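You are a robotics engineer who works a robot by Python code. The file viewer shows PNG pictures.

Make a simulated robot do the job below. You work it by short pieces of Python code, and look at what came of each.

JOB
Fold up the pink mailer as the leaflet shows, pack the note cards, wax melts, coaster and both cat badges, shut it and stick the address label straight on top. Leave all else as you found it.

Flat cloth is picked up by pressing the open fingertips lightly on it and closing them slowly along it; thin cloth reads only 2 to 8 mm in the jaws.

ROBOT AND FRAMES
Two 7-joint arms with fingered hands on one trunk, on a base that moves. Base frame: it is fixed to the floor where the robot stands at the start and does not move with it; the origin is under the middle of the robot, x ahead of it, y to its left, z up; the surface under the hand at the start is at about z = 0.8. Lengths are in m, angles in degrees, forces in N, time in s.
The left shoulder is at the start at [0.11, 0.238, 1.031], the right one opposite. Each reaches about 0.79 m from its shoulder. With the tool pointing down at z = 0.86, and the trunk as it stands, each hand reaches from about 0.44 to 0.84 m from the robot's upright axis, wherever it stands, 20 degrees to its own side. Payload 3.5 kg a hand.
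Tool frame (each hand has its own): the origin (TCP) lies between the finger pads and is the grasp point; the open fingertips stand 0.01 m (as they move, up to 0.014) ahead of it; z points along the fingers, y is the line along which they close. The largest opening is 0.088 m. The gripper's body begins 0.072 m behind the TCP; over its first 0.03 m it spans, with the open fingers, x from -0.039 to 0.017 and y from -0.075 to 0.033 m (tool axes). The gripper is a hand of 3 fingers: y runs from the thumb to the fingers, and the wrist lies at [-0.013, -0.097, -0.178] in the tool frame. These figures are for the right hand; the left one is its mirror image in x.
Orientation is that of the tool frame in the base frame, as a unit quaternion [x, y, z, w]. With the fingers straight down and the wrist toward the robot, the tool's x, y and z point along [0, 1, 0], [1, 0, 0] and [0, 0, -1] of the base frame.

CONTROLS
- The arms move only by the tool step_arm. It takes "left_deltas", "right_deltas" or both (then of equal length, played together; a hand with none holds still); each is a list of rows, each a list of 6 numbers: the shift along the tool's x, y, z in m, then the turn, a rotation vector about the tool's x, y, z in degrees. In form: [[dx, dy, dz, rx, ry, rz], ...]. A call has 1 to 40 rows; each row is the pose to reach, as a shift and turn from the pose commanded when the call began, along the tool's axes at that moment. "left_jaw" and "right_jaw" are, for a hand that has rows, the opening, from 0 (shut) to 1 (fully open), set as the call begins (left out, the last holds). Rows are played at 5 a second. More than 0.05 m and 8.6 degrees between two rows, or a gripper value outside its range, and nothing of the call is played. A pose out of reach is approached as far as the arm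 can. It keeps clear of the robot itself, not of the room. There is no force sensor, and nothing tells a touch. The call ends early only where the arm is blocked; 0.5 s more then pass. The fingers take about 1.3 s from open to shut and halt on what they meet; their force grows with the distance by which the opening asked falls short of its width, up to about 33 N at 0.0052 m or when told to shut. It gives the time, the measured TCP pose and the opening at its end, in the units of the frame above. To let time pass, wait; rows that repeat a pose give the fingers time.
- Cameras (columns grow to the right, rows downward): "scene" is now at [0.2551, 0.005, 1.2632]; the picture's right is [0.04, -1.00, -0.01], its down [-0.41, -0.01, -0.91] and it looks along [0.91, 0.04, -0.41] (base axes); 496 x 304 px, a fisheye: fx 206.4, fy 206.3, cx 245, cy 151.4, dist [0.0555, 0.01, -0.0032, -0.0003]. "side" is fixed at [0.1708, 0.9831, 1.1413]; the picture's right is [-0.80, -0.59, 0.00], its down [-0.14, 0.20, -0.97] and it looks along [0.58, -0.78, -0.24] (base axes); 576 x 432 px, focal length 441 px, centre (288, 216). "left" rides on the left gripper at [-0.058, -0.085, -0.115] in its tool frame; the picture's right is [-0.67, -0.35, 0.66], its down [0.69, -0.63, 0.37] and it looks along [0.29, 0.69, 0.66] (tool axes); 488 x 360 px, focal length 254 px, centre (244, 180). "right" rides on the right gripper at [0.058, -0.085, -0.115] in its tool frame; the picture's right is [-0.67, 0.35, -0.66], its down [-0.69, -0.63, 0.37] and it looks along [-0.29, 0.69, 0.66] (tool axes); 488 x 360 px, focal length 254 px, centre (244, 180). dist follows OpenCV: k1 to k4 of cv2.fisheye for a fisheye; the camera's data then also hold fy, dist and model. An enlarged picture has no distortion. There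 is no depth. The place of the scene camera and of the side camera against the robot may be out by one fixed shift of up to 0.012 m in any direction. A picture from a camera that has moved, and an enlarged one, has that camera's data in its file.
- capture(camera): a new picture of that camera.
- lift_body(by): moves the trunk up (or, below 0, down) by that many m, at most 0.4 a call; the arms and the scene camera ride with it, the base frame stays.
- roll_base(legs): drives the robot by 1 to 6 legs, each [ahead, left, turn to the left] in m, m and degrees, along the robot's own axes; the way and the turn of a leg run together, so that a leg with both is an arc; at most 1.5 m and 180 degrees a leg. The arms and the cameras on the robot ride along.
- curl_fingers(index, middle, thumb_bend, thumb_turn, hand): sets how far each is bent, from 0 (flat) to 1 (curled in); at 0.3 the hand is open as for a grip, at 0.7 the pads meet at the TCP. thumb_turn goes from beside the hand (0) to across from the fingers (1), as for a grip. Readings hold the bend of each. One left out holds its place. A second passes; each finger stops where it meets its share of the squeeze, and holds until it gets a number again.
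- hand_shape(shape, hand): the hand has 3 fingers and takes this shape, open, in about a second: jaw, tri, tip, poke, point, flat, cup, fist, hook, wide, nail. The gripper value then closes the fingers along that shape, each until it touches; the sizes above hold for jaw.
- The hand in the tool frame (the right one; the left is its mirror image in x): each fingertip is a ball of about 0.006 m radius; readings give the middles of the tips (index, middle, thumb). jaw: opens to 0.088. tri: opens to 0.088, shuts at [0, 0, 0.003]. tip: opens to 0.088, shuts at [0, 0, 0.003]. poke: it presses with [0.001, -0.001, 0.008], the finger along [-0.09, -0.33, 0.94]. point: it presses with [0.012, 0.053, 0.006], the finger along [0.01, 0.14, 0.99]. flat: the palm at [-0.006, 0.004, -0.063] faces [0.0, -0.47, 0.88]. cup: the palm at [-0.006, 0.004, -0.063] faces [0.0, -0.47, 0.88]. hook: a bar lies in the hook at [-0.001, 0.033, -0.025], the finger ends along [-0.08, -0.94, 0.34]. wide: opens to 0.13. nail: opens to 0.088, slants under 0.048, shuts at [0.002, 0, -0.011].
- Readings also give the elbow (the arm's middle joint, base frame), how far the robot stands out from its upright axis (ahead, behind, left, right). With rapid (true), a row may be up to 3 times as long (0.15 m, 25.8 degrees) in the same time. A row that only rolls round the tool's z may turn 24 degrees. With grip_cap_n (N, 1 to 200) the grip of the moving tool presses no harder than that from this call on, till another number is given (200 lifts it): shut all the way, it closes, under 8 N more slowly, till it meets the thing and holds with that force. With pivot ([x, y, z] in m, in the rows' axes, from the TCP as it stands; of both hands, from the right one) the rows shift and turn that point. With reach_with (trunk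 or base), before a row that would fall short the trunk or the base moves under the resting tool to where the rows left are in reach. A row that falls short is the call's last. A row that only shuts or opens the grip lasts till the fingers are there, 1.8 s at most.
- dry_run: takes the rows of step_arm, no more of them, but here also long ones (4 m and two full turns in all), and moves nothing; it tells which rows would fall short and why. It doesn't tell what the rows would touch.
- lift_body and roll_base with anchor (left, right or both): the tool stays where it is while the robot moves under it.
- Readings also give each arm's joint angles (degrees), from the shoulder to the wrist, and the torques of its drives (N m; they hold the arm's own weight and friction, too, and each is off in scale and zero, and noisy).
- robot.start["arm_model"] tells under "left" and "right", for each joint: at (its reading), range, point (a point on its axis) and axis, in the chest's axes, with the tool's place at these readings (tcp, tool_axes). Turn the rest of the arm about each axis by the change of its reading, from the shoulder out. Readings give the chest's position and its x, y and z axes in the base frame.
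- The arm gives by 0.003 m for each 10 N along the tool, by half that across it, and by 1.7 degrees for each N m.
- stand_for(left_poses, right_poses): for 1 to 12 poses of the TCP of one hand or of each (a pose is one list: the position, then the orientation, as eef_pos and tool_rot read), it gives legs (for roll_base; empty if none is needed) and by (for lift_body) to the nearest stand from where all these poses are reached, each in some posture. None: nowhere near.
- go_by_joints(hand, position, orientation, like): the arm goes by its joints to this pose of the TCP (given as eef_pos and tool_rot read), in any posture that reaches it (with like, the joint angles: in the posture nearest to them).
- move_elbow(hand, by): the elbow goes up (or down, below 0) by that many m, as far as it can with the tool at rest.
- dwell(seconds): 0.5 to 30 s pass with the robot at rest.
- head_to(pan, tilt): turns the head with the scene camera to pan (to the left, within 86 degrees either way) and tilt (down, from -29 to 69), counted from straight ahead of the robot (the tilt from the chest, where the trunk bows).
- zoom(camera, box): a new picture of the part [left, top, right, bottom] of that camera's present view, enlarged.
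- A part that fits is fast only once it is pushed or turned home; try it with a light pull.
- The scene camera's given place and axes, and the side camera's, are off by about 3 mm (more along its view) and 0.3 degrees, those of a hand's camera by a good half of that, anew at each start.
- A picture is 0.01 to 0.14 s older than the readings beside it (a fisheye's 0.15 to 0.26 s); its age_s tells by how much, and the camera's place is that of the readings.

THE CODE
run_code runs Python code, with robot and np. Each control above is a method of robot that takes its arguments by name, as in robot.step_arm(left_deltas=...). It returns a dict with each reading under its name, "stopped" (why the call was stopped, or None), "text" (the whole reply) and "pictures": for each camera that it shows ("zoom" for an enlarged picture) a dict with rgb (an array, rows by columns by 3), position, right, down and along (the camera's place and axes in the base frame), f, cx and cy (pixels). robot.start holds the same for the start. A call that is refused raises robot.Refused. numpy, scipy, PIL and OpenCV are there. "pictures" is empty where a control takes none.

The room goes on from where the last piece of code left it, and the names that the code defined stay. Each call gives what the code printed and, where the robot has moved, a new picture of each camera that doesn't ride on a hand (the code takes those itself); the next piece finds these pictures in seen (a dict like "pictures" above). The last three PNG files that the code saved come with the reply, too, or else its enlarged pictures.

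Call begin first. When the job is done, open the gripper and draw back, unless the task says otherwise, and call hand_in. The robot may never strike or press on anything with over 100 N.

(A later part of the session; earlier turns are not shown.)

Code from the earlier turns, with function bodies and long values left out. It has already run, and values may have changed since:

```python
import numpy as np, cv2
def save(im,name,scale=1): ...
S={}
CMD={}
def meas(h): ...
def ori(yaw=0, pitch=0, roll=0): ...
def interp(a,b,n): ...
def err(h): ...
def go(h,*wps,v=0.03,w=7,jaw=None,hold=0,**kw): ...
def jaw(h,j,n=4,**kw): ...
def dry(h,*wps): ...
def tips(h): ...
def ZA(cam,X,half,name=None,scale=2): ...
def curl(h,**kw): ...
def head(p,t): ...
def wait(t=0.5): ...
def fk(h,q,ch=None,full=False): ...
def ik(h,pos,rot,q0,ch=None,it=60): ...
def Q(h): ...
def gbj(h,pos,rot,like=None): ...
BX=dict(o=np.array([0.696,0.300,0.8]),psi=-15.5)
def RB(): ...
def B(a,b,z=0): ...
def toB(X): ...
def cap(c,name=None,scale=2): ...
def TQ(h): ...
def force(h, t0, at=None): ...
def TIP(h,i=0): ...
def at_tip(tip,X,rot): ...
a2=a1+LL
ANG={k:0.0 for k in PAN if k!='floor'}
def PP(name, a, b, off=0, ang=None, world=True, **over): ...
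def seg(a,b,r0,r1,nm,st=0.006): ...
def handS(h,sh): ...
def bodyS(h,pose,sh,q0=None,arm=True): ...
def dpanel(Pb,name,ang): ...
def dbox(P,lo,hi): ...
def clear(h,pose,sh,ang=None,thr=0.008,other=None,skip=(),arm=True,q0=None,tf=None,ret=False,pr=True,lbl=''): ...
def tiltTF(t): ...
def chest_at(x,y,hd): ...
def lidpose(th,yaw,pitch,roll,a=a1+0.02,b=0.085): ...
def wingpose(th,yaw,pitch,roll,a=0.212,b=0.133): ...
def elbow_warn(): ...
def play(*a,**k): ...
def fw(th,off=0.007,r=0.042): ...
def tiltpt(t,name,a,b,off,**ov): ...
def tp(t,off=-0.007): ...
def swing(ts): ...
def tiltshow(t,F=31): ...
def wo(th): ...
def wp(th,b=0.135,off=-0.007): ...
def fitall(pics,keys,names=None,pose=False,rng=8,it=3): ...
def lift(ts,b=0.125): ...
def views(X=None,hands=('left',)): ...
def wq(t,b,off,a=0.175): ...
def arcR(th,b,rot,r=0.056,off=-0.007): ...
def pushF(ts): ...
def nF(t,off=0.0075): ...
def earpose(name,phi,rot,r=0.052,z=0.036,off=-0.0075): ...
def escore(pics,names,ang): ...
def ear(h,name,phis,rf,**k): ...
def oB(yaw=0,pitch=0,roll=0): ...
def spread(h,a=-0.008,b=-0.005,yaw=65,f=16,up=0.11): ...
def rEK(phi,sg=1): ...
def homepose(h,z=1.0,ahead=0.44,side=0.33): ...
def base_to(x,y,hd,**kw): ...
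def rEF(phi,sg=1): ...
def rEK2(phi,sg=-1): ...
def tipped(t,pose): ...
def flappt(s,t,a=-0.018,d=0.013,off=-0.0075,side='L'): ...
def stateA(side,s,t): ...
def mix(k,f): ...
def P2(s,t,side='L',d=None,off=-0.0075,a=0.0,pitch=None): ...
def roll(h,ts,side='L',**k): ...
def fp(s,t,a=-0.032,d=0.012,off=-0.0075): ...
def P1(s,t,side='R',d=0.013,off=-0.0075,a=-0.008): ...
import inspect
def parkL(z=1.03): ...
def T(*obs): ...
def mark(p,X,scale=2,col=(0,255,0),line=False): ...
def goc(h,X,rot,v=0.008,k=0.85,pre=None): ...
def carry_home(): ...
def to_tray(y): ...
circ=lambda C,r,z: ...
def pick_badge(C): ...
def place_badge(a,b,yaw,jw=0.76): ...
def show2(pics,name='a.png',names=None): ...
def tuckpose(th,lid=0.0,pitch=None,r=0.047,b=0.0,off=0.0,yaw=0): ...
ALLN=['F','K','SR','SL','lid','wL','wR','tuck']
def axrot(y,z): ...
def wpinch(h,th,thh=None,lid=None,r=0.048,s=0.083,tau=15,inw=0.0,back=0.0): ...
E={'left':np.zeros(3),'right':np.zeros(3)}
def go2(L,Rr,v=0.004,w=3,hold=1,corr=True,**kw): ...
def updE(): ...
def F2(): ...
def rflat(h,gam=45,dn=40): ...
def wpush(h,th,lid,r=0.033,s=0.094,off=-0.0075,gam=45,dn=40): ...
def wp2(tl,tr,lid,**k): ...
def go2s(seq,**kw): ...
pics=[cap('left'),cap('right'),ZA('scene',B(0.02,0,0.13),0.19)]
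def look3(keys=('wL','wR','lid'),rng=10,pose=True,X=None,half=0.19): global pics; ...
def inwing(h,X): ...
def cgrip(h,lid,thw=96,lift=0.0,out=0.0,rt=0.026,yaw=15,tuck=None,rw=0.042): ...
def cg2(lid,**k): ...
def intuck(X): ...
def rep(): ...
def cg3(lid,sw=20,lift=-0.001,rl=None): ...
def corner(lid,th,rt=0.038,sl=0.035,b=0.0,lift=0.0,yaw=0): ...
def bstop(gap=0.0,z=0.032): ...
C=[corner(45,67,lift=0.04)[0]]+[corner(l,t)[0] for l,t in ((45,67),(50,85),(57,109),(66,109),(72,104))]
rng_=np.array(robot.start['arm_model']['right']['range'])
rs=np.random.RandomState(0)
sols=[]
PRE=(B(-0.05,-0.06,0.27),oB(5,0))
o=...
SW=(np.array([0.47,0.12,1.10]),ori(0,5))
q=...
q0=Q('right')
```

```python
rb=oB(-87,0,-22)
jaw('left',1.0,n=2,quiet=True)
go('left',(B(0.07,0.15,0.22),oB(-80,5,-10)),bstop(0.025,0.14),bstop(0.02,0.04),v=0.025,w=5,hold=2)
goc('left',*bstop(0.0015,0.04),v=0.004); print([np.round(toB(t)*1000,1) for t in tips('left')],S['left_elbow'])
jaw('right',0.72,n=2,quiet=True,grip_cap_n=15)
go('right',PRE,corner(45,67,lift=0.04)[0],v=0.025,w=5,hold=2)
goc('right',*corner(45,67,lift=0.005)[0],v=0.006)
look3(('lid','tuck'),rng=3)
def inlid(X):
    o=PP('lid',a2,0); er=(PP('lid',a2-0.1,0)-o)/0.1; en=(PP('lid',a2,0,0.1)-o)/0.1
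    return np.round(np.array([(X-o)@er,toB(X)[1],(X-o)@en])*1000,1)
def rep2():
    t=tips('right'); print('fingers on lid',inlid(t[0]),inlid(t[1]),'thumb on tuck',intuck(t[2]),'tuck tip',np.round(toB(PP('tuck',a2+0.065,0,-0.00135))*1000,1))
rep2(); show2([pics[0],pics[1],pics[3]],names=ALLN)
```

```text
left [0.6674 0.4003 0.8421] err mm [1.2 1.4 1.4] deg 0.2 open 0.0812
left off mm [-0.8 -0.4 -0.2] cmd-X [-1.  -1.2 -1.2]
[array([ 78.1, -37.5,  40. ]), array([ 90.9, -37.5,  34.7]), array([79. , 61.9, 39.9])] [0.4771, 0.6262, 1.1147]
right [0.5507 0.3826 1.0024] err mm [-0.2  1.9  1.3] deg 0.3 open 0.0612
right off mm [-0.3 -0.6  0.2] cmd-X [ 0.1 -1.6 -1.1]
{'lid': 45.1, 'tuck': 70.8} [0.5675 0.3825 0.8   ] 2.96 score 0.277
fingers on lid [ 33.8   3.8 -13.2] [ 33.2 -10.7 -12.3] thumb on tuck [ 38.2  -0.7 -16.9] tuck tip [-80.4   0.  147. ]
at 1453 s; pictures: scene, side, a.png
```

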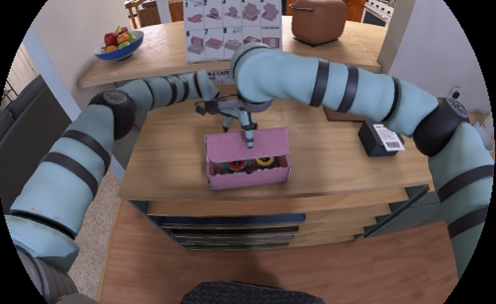

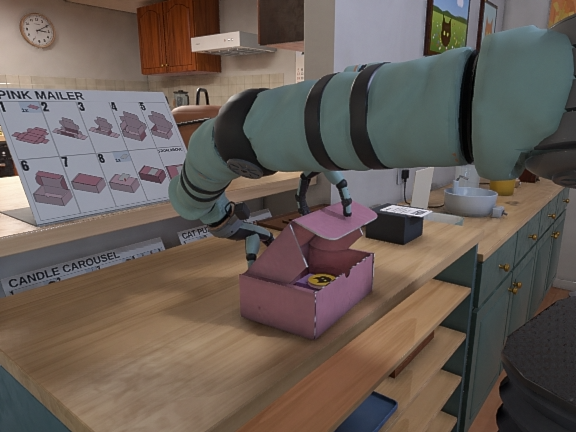

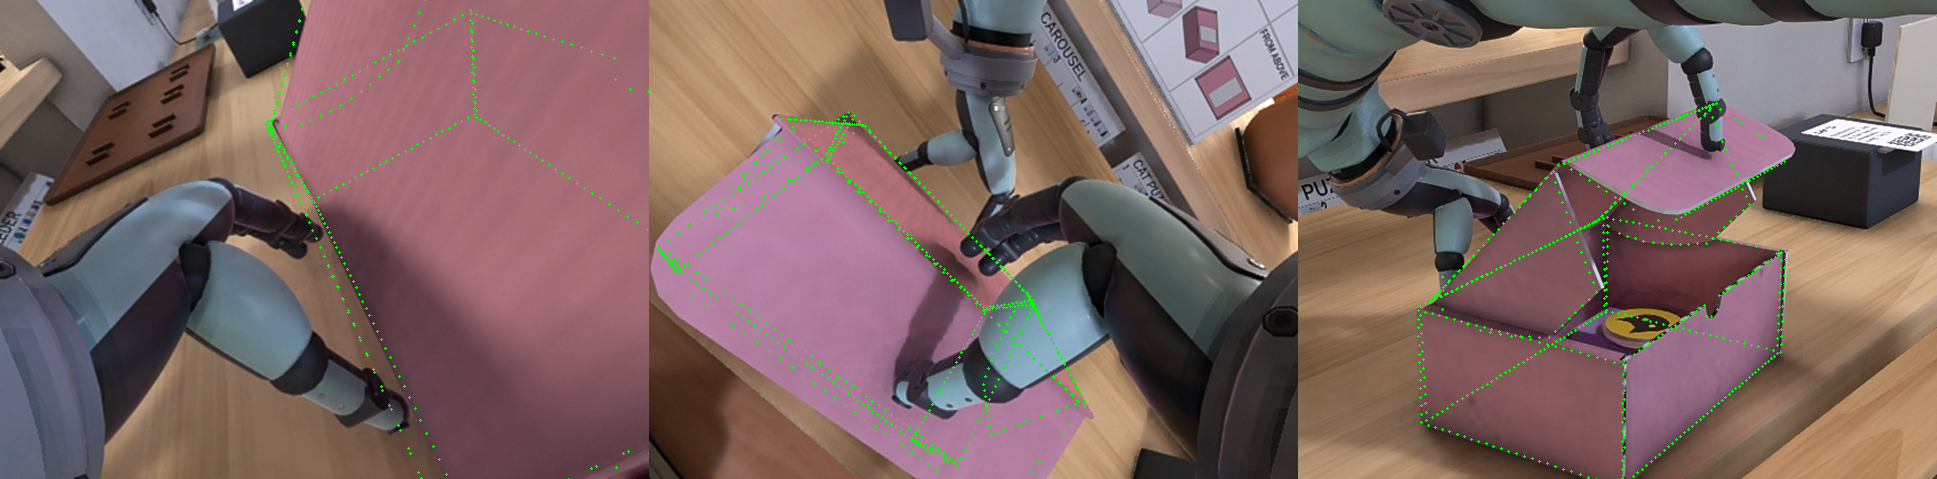

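```python
BX['o']=np.array([0.5675,0.382,0.8])
E['right']=meas('right')[0]-CMD['right'][0]
def cstep(l,t,v=0.003,**k):
    p,j=corner(l,t,**k); go('right',(p[0]-E['right'],p[1]),v=v,w=3,jaw=float(j),hold=1,quiet=True)
for l,t in ((45,67),(47,76),(49,85),(51,94)): cstep(l,t)
wait(0.5); print(S['right_opening'])
def lookT(l,t):
    global pics
    ANG.update(lid=l,tuck=t)
    pics=[ZA('side',B(-0.03,0,0.1),0.15),cap('right'),ZA('scene',B(-0.03,0,0.1),0.15)]
    fitall(pics[:2],['lid','tuck'],names=['lid','tuck'],rng=6); rep2(); show2(pics,names=['lid','tuck','F','SL'])
lookT(51,92)
```

```text
0.0492
{'lid': 53.5, 'tuck': 87.4} [0.5675 0.382  0.8   ] 2.96 score 0.348
fingers on lid [ 35.5   5.9 -12.2] [ 34.6  -8.1 -12.1] thumb on tuck [32.5  0.4 -7.1] tuck tip [-77.5   0.  109.6]
at 1460 s; pictures: scene, side, a.png
```

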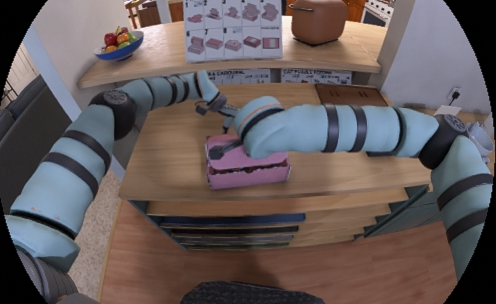

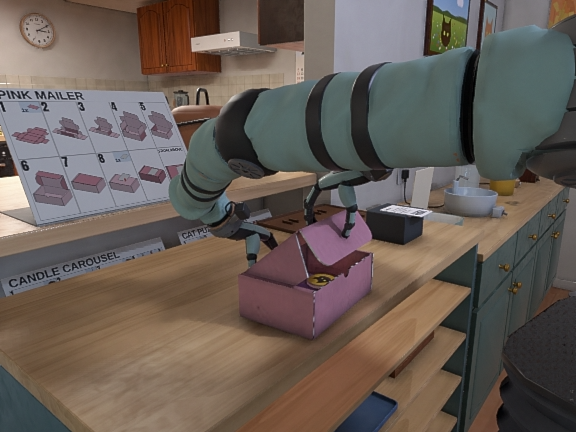

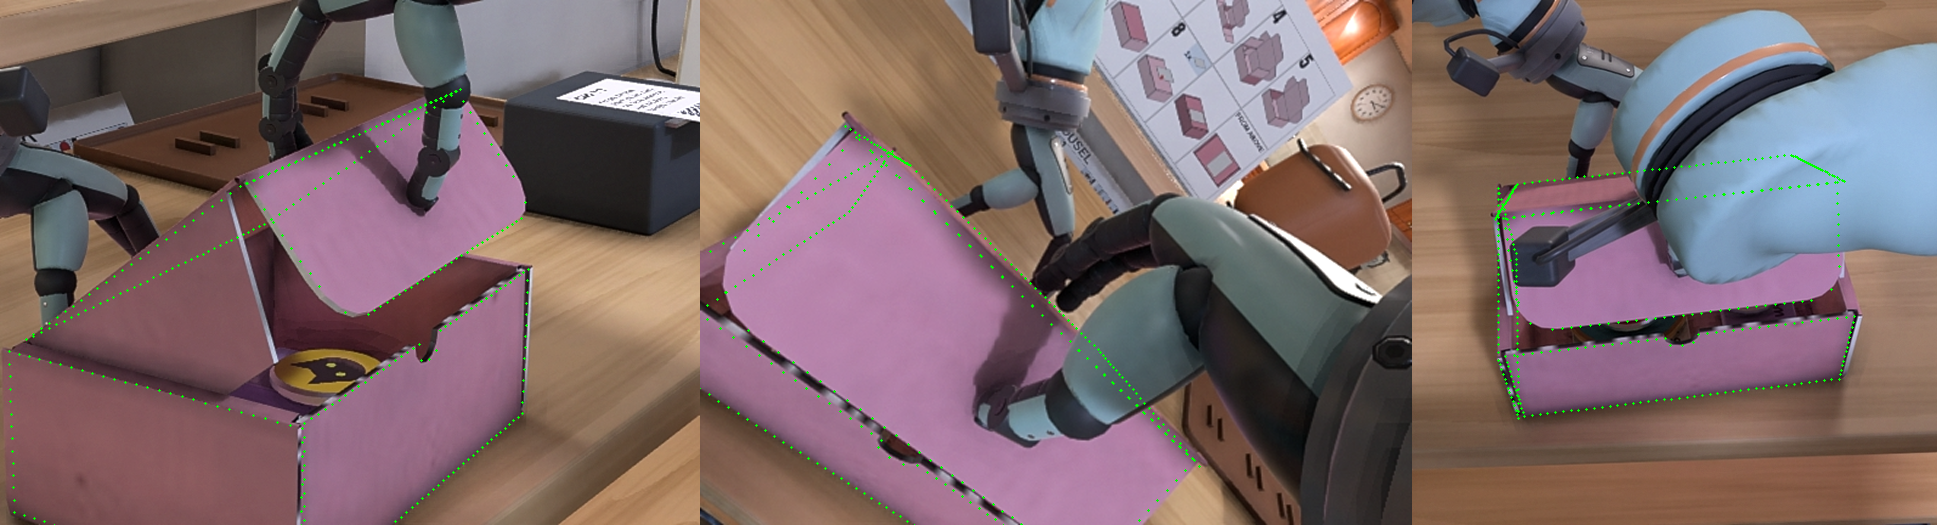

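```python
for l,t in ((52,102),(53,110)): cstep(l,t)
wait(0.5); print(S['right_opening'])
lookT(55,103)
```

```text
0.0435
{'lid': 54.2, 'tuck': 98.2} [0.5675 0.382  0.8   ] 2.96 score 0.349
fingers on lid [34.5  4.1 -9.1] [34.5 -9.7 -9.2] thumb on tuck [37.1 -1.8 -1.8] tuck tip [-68.   -0.  100.6]
at 1462 s; pictures: scene, side, a.png
```

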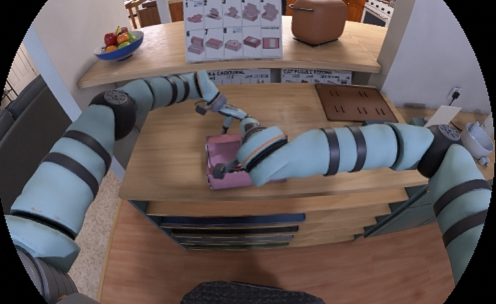

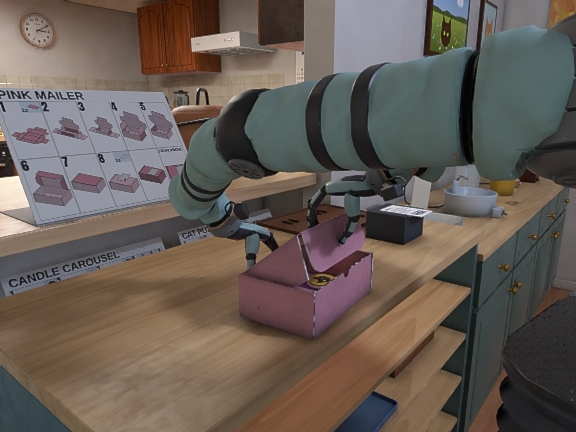

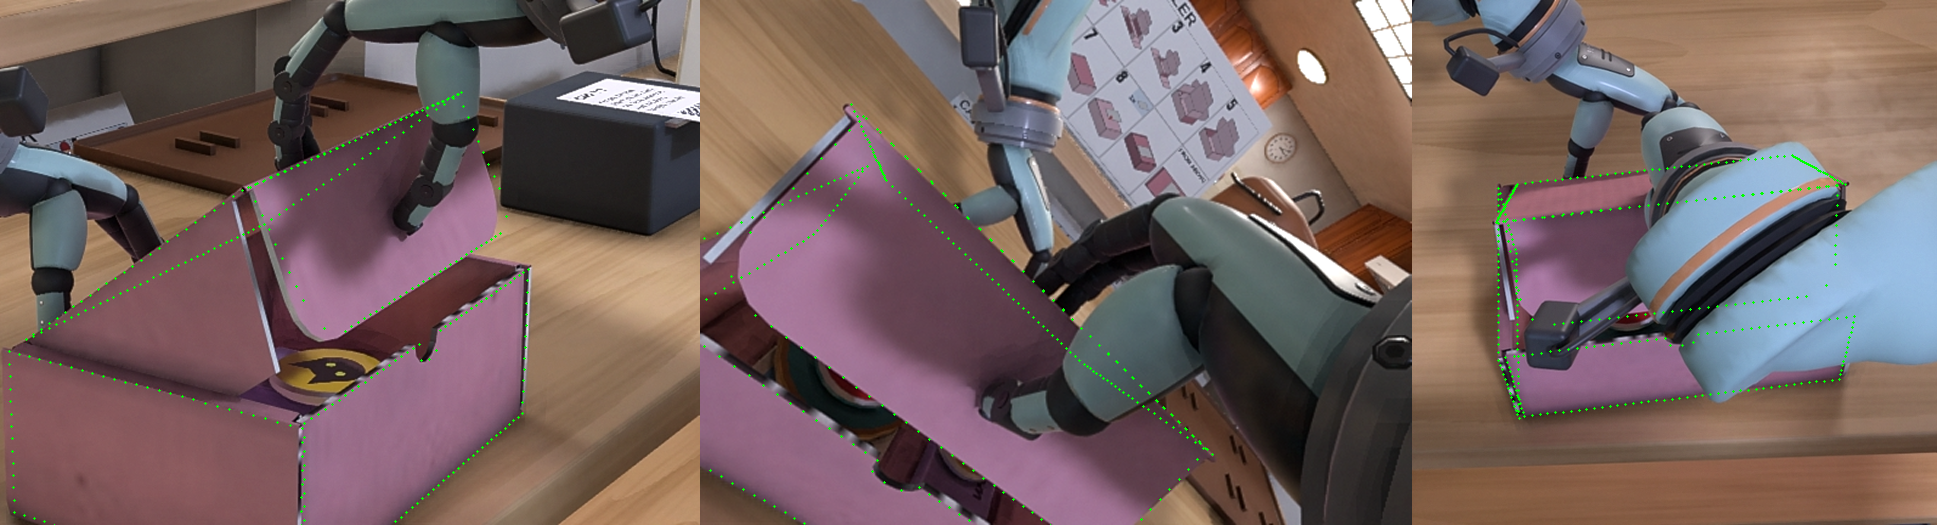

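```python
ANG.update(lid=55.5,tuck=106); fitall(pics[:2],['tuck','lid'],names=['lid','tuck'],rng=3); rep2()
for l,t in ((57,110),(61,110)): cstep(l,t)
wait(0.5)
ANG.update(lid=62.5,tuck=107)
pics=[ZA('side',B(-0.05,0.0,0.08),0.12),cap('right')]
fitall(pics,['tuck','lid'],names=['lid','tuck'],rng=2.5); rep2(); show2(pics,names=['lid','tuck','F','SL'])
```

```text
{'tuck': 100.5, 'lid': 54.7} [0.5675 0.382  0.8   ] 2.96 score 0.314
fingers on lid [34.6  4.1 -9.9] [ 34.6  -9.7 -10.1] thumb on tuck [35.8 -1.8 -3.4] tuck tip [-66.    0.   98.1]
{'tuck': 104.0, 'lid': 61.0} [0.5675 0.382  0.8   ] 2.96 score 0.327
fingers on lid [35.2  3.7 -5.9] [ 35.3 -10.1  -6.2] thumb on tuck [40.2 -2.2 -4.2] tuck tip [-64.   -0.   81.6]
at 1467 s; pictures: scene, side, a.png
```

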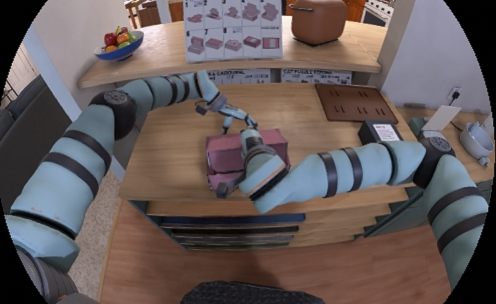

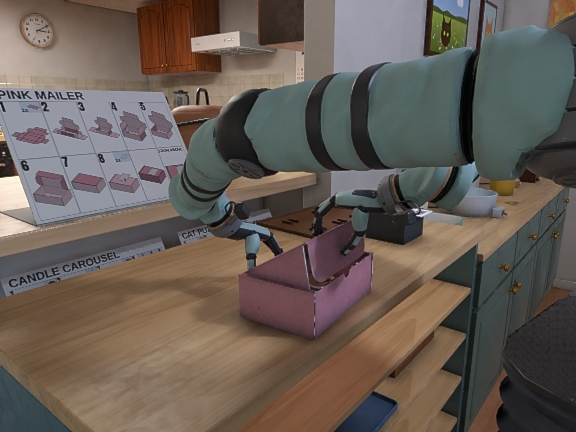

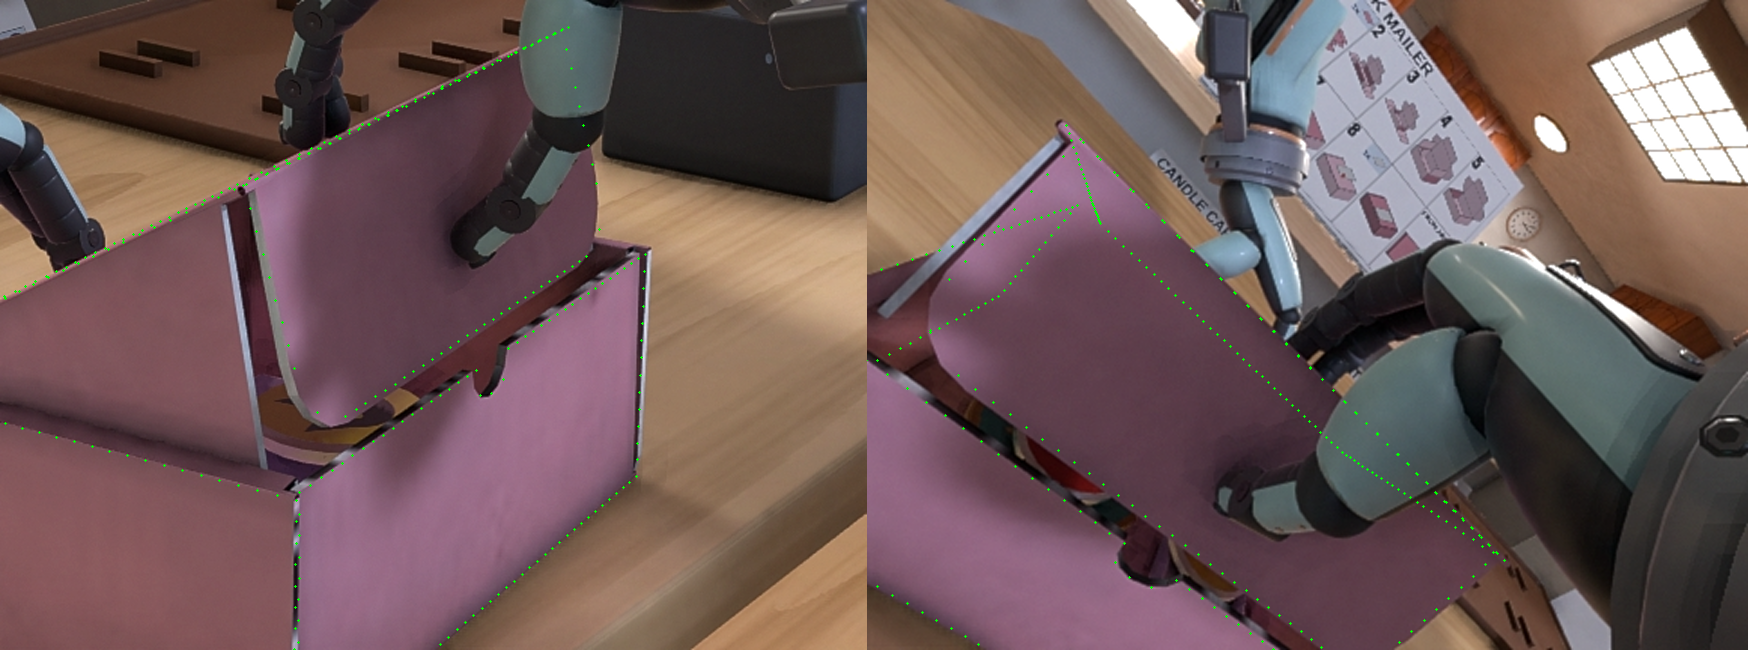

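```python
T0=TQ('right')
for l,t in ((62,111),(65,111),(68,110)): cstep(l,t,v=0.002)
wait(0.5); print(np.round(RB().inv().apply(force('right',T0)),1),np.round((meas('right')[0]-CMD['right'][0]-E['right'])*1000,1))
ANG.update(lid=68,tuck=105)
pics=[ZA('side',B(-0.05,0.0,0.08),0.12),cap('right')]
fitall(pics,['lid'],names=['lid'],rng=2.5); rep2(); show2(pics,names=['lid','F','SL'])
```

```text
[ 1.6  0.8 -0.5] [ 0.2 -1.3 -0. ]
{'lid': 67.2} [0.5675 0.382  0.8   ] 2.96 score 0.260
fingers on lid [34.9  4.1 -5.7] [ 35.  -10.6  -6.2] thumb on tuck [40.6 -0.8 -4.7] tuck tip [-62.9   0.   66.7]
at 1474 s; pictures: scene, side, a.png
```

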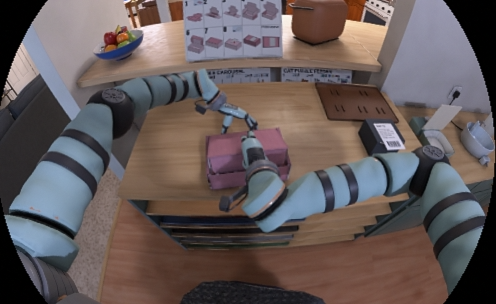

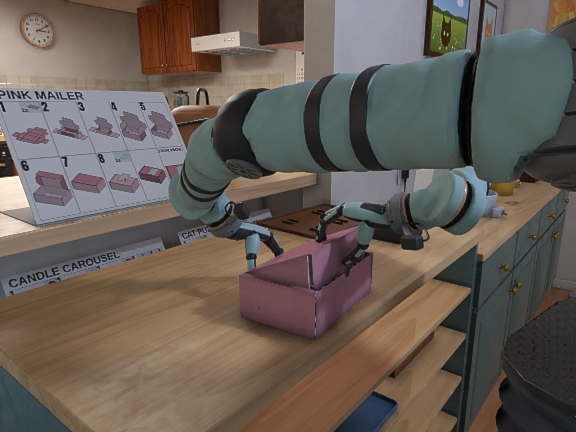

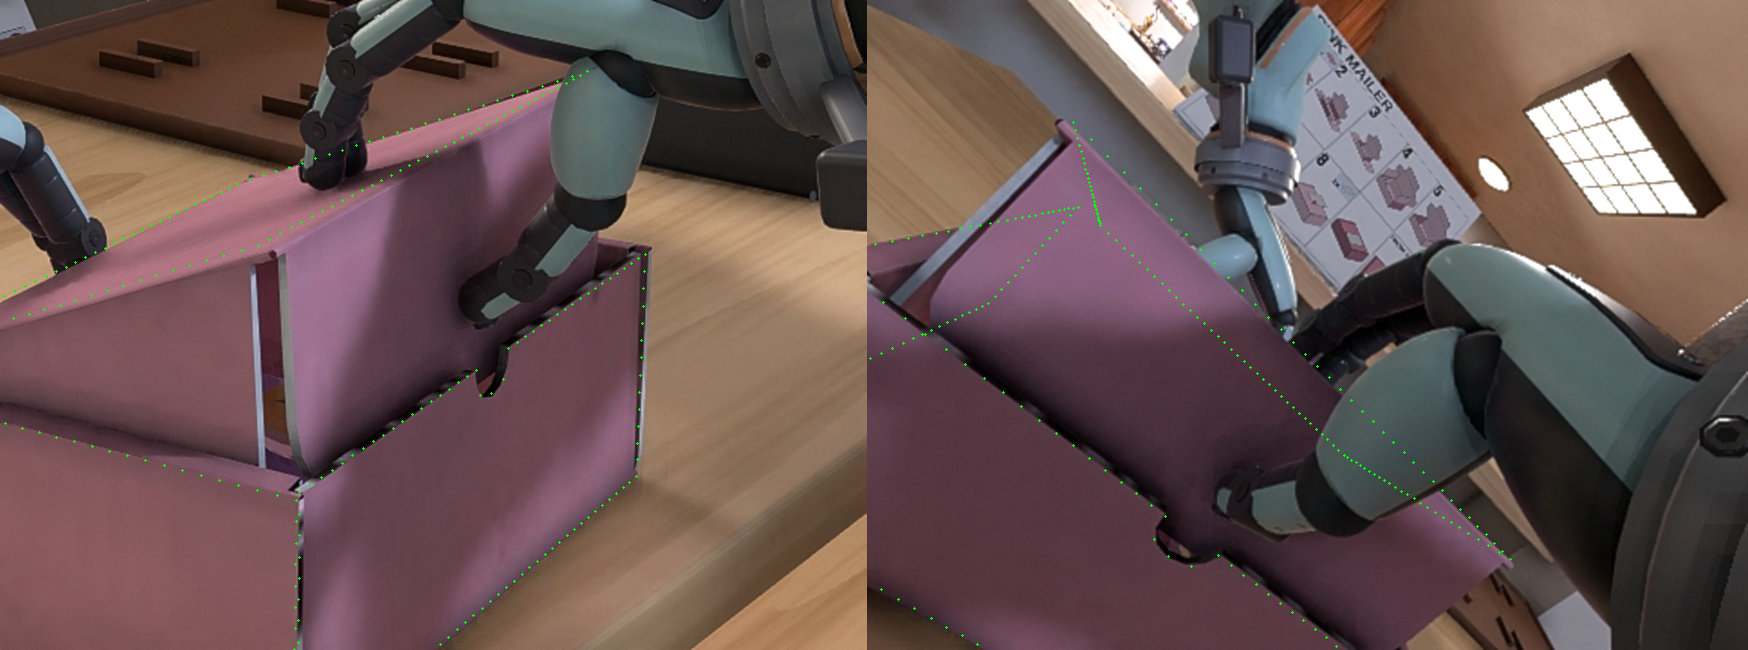

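```python
cstep(70,109,v=0.002)
print(S['right_bend']); FR=(TIP('right',0)+TIP('right',1))/2; print(FR)
curl('right',thumb_bend=0.40); curl('right',thumb_bend=0.25); print(S['right_bend'],np.round(toB(tips('right')[2])*1000))
FR=(TIP('right',0)+TIP('right',1))/2
def lidpress(l,sl=0.035,b=-0.002,off=-0.0075,pitch=30):
    p=at_tip(FR,PP('lid',a2-sl,b,off,lid=l),oB(0,pitch)); return (p[0]-E['right'],p[1])
T0=TQ('right')
go('right',lidpress(71,pitch=34),lidpress(76),lidpress(80),v=0.002,hold=2,quiet=True); print(np.round(RB().inv().apply(force('right',T0)),1))
ANG.update(lid=80,tuck=98)
pics=[ZA('side',B(-0.05,0.0,0.08),0.12),cap('right')]
fitall(pics,['lid'],names=['lid'],rng=2.5); rep2(); show2(pics,names=['lid','F','SL'])
```

```text
[0.5, 0.5, 0.53, 1.0]
[-0.0021   0.02725  0.00335]
[0.5, 0.5, 0.37, 1.0] [-85.  -4.  73.]
[ 0.9 -0.5  1.4]
{'lid': 78.8} [0.5675 0.382  0.8   ] 2.96 score 0.347
fingers on lid [35.7  3.5 -5.6] [ 36.4 -10.5  -5.5] thumb on tuck [ 43.5  -5.1 -32.1] tuck tip [-66.5  -0.   40.3]
at 1482 s; pictures: scene, side, a.png
```

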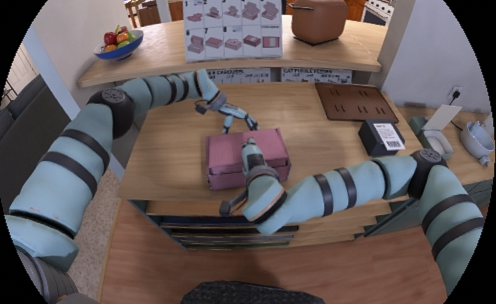

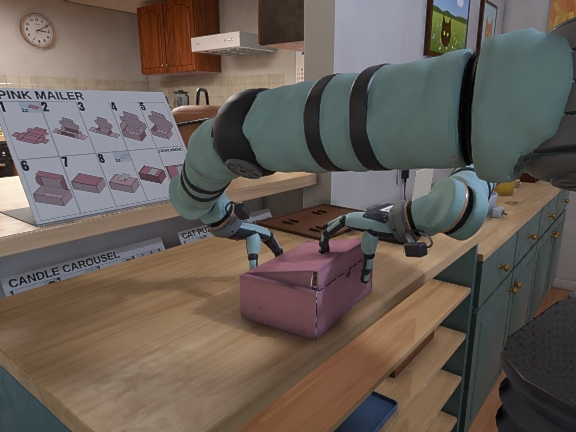

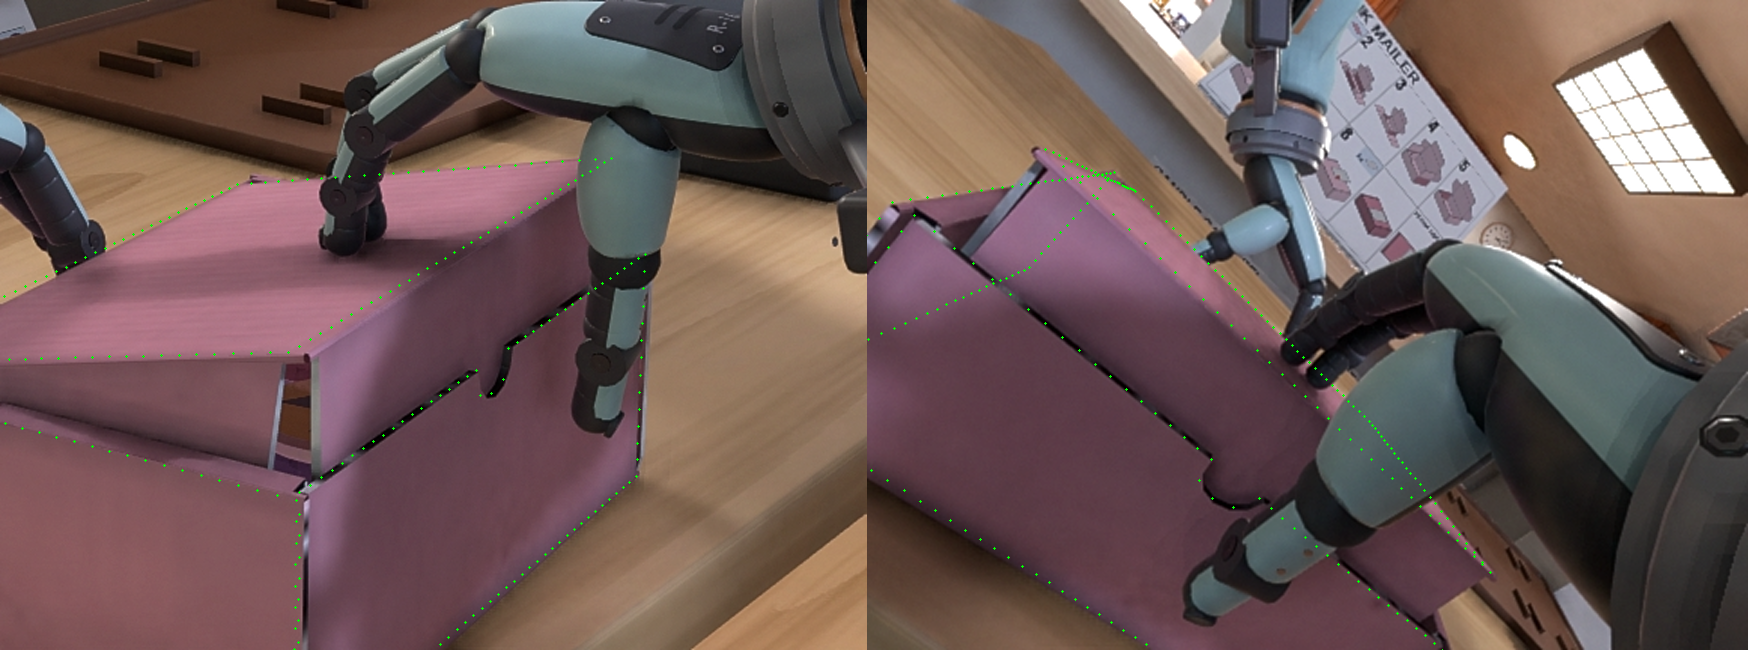

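```python
for l in (85,89,92,94):
    go('right',lidpress(l,pitch=26),v=0.002,hold=2,quiet=True); print(l,np.round(RB().inv().apply(force('right',T0)),1),np.round(toB(tips('right')[0])*1000,1))
ANG.update(lid=92,tuck=88)
pics=[ZA('side',B(-0.02,0.0,0.06),0.15),cap('right')]
fitall(pics,['lid'],names=['lid'],rng=2.5); save(np.hstack([mark(p,[],650/p['rgb'].shape[0])[:649] for p in pics]),'a.png')
```

```text
85 [1.5 0.4 3.3] [-25.    4.1  94.4]
89 [ 0.5 -0.   3.2] [-27.2   3.7  87.9]
92 [ 0.1 -0.5  2.4] [-27.3   3.4  80.6]
94 [-1.5 -1.6  5.1] [-29.8   3.5  77.9]
{'lid': 94.3} [0.5675 0.382  0.8   ] 2.96 score 0.429
at 1487 s; pictures: scene, side, a.png
```

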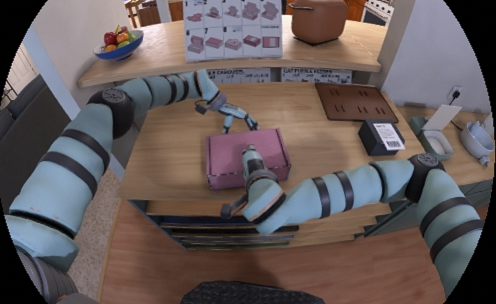

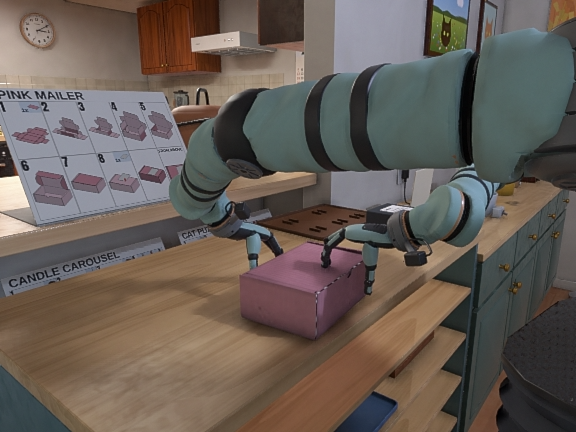

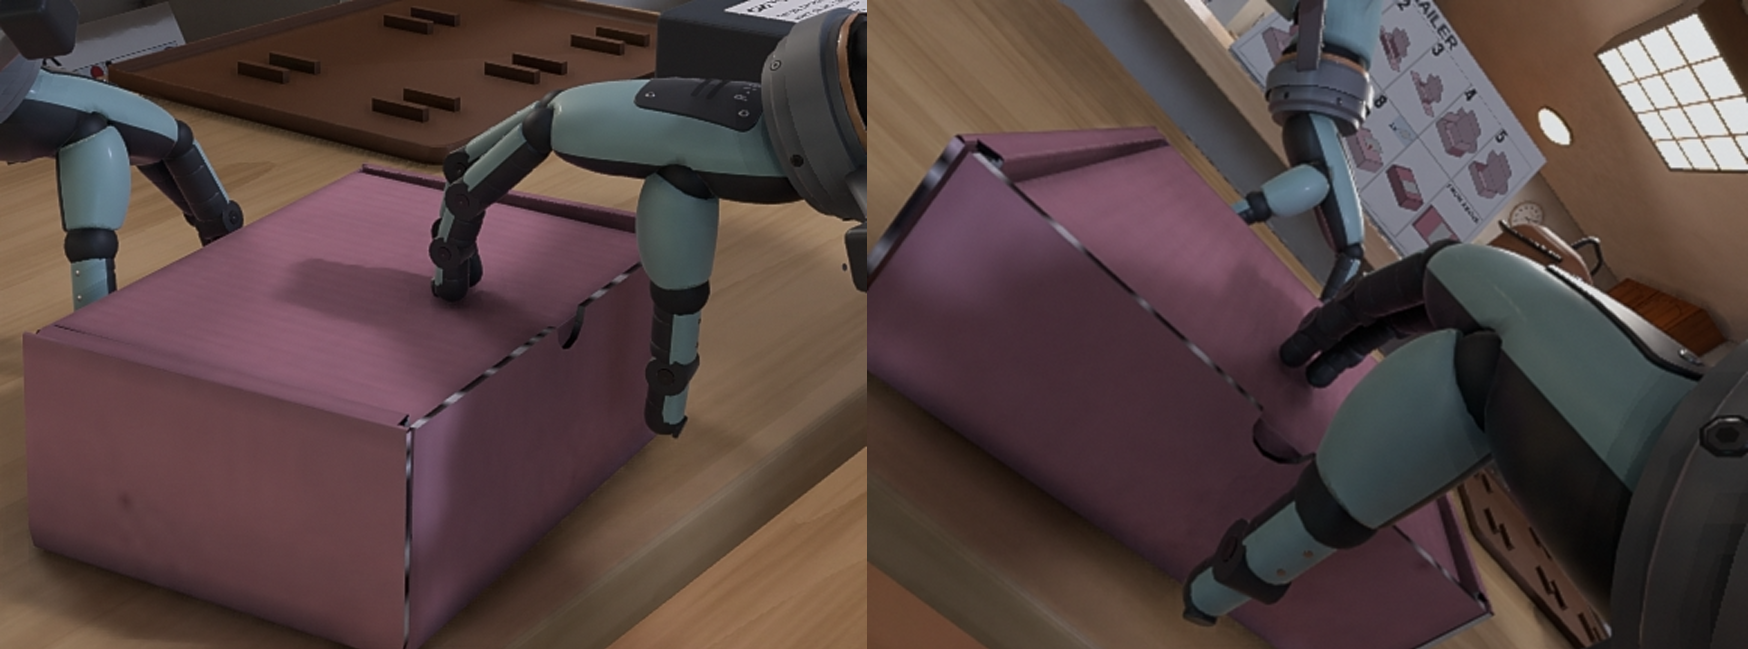

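```python
wait(6)
go('right',lidpress(90,pitch=26),lidpress(90,off=-0.02,pitch=26),v=0.002,hold=2,quiet=True)
p1_=[ZA('side',B(-0.02,0.0,0.06),0.15),cap('right')]
wait(15)
p2_=[ZA('side',B(-0.02,0.0,0.06),0.15),cap('right')]
save(np.hstack([mark(p,[],650/p['rgb'].shape[0])[:649] for p in p1_]),'b.png')
save(np.hstack([mark(p,[],650/p['rgb'].shape[0])[:649] for p in p2_]),'a.png')
```

```text
at 1511 s; pictures: scene, side, b.png, a.png
```

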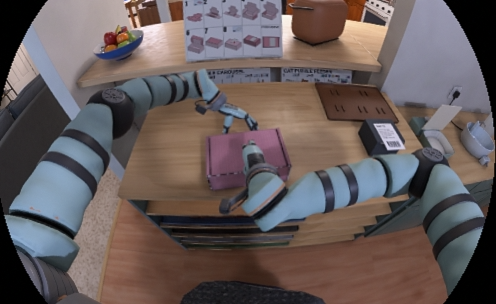

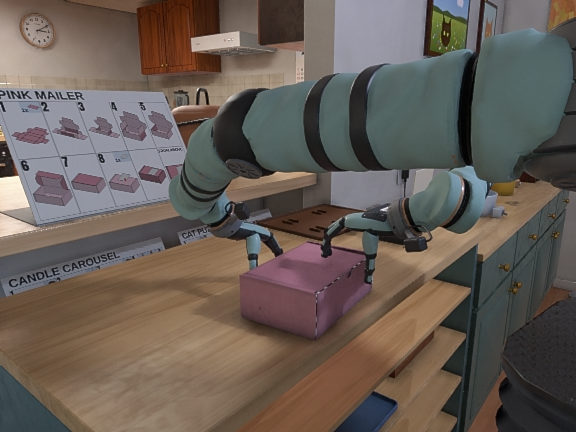

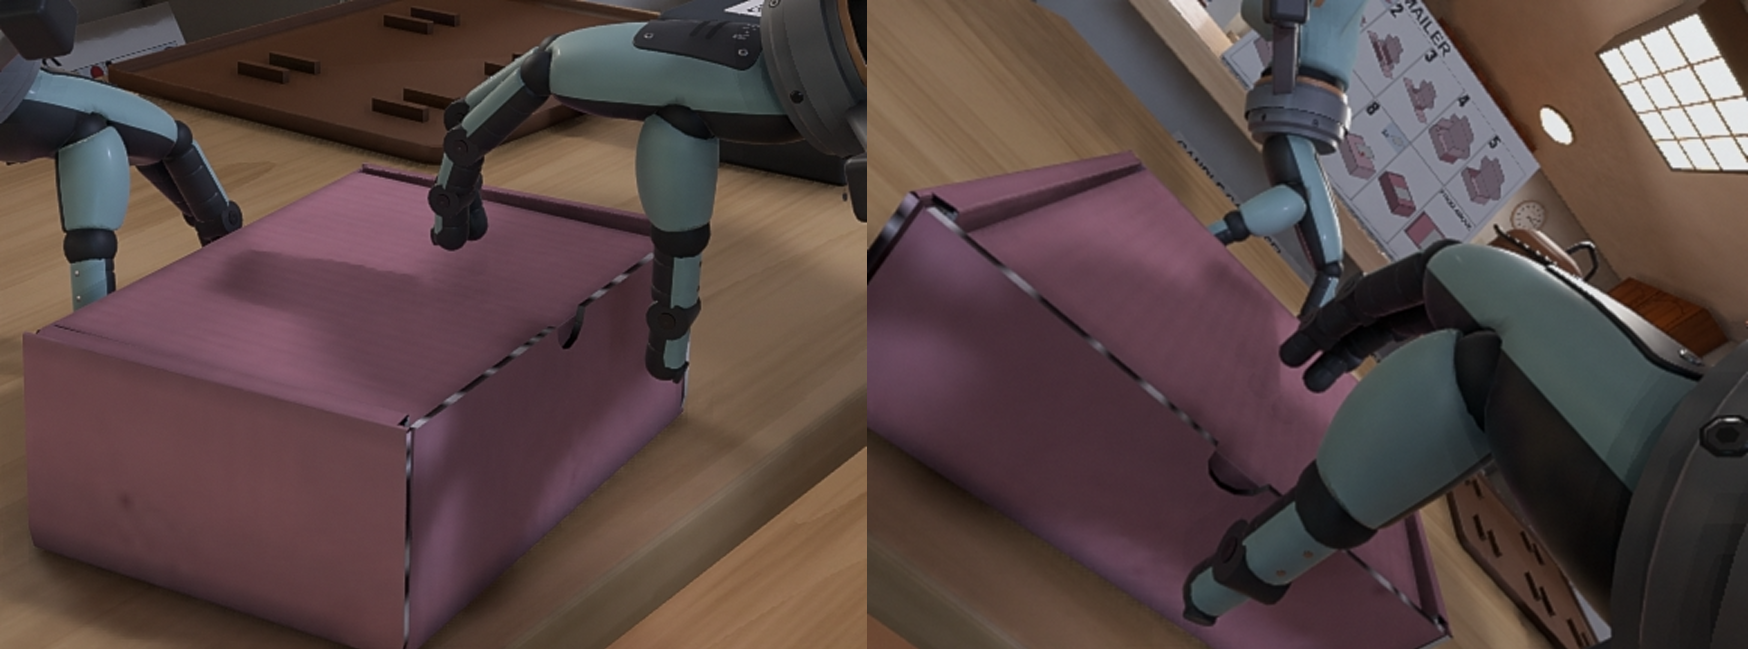

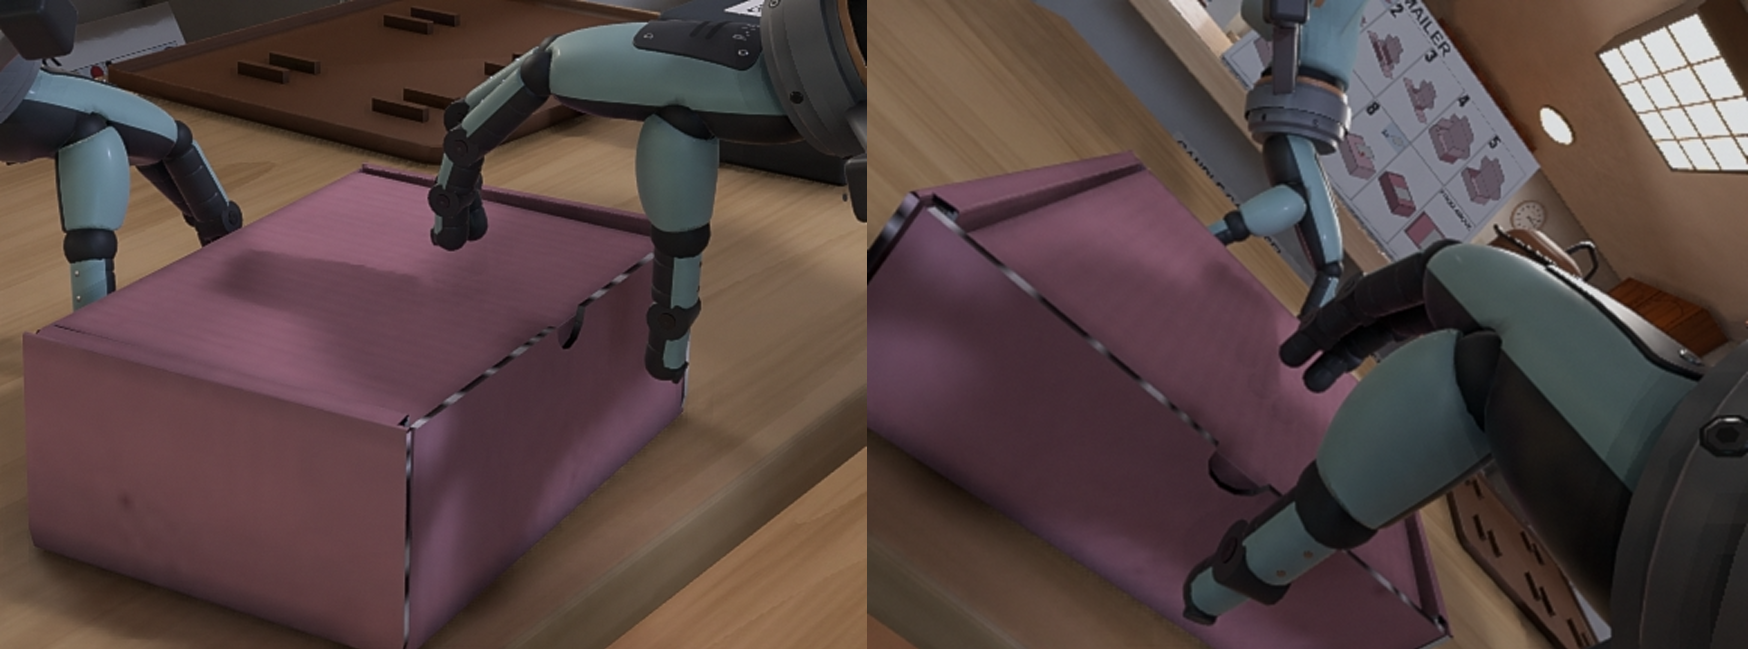

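```python
ANG.update(lid=94,tuck=86,wL=88,wR=88)
go('right',(B(-0.06,0,0.19),oB(0,20)),(np.array([0.47,0.13,1.05]),ori(0,10)),v=0.02,quiet=True)
go('left',bstop(0.02,0.045),bstop(0.025,0.15),(B(0.04,0.2,0.24),oB(-75,5,-5)),v=0.02,quiet=True)
pics=[cap('left'),ZA('scene',B(0,0,0.05),0.18),ZA('side',B(0,0,0.05),0.18)]
fitall(pics,['lid'],names=['F','K','SL','SR','lid'],rng=2,pose=True); show2(pics,names=['F','K','SL','SR','lid'],name='b.png')
go('left',homepose('left',1.05),parkL(1.05),v=0.04,quiet=True)
jaw('right',0.8,n=2,quiet=True)
base_to(0.0,0.12,0); head(-25,40)
ZA('scene',np.array([0.6,-0.1,0.86]),0.12,'z.png'); ZA('side',np.array([0.6,-0.1,0.85]),0.12,'a.png'); print(S['right_eef_pos'],S['right_joint angles'])
```

```text
{'lid': 93.6} [0.5652 0.3825 0.8   ] 3.79 score 0.510
None [0.0004, 0.1246, -0.5]
[0.485, -0.0604, 1.0506] [81.9, 80.1, -54.0, 131.7, 86.8, -83.8, 87.9]
at 1529 s; pictures: scene, side, b.png, z.png, a.png
```

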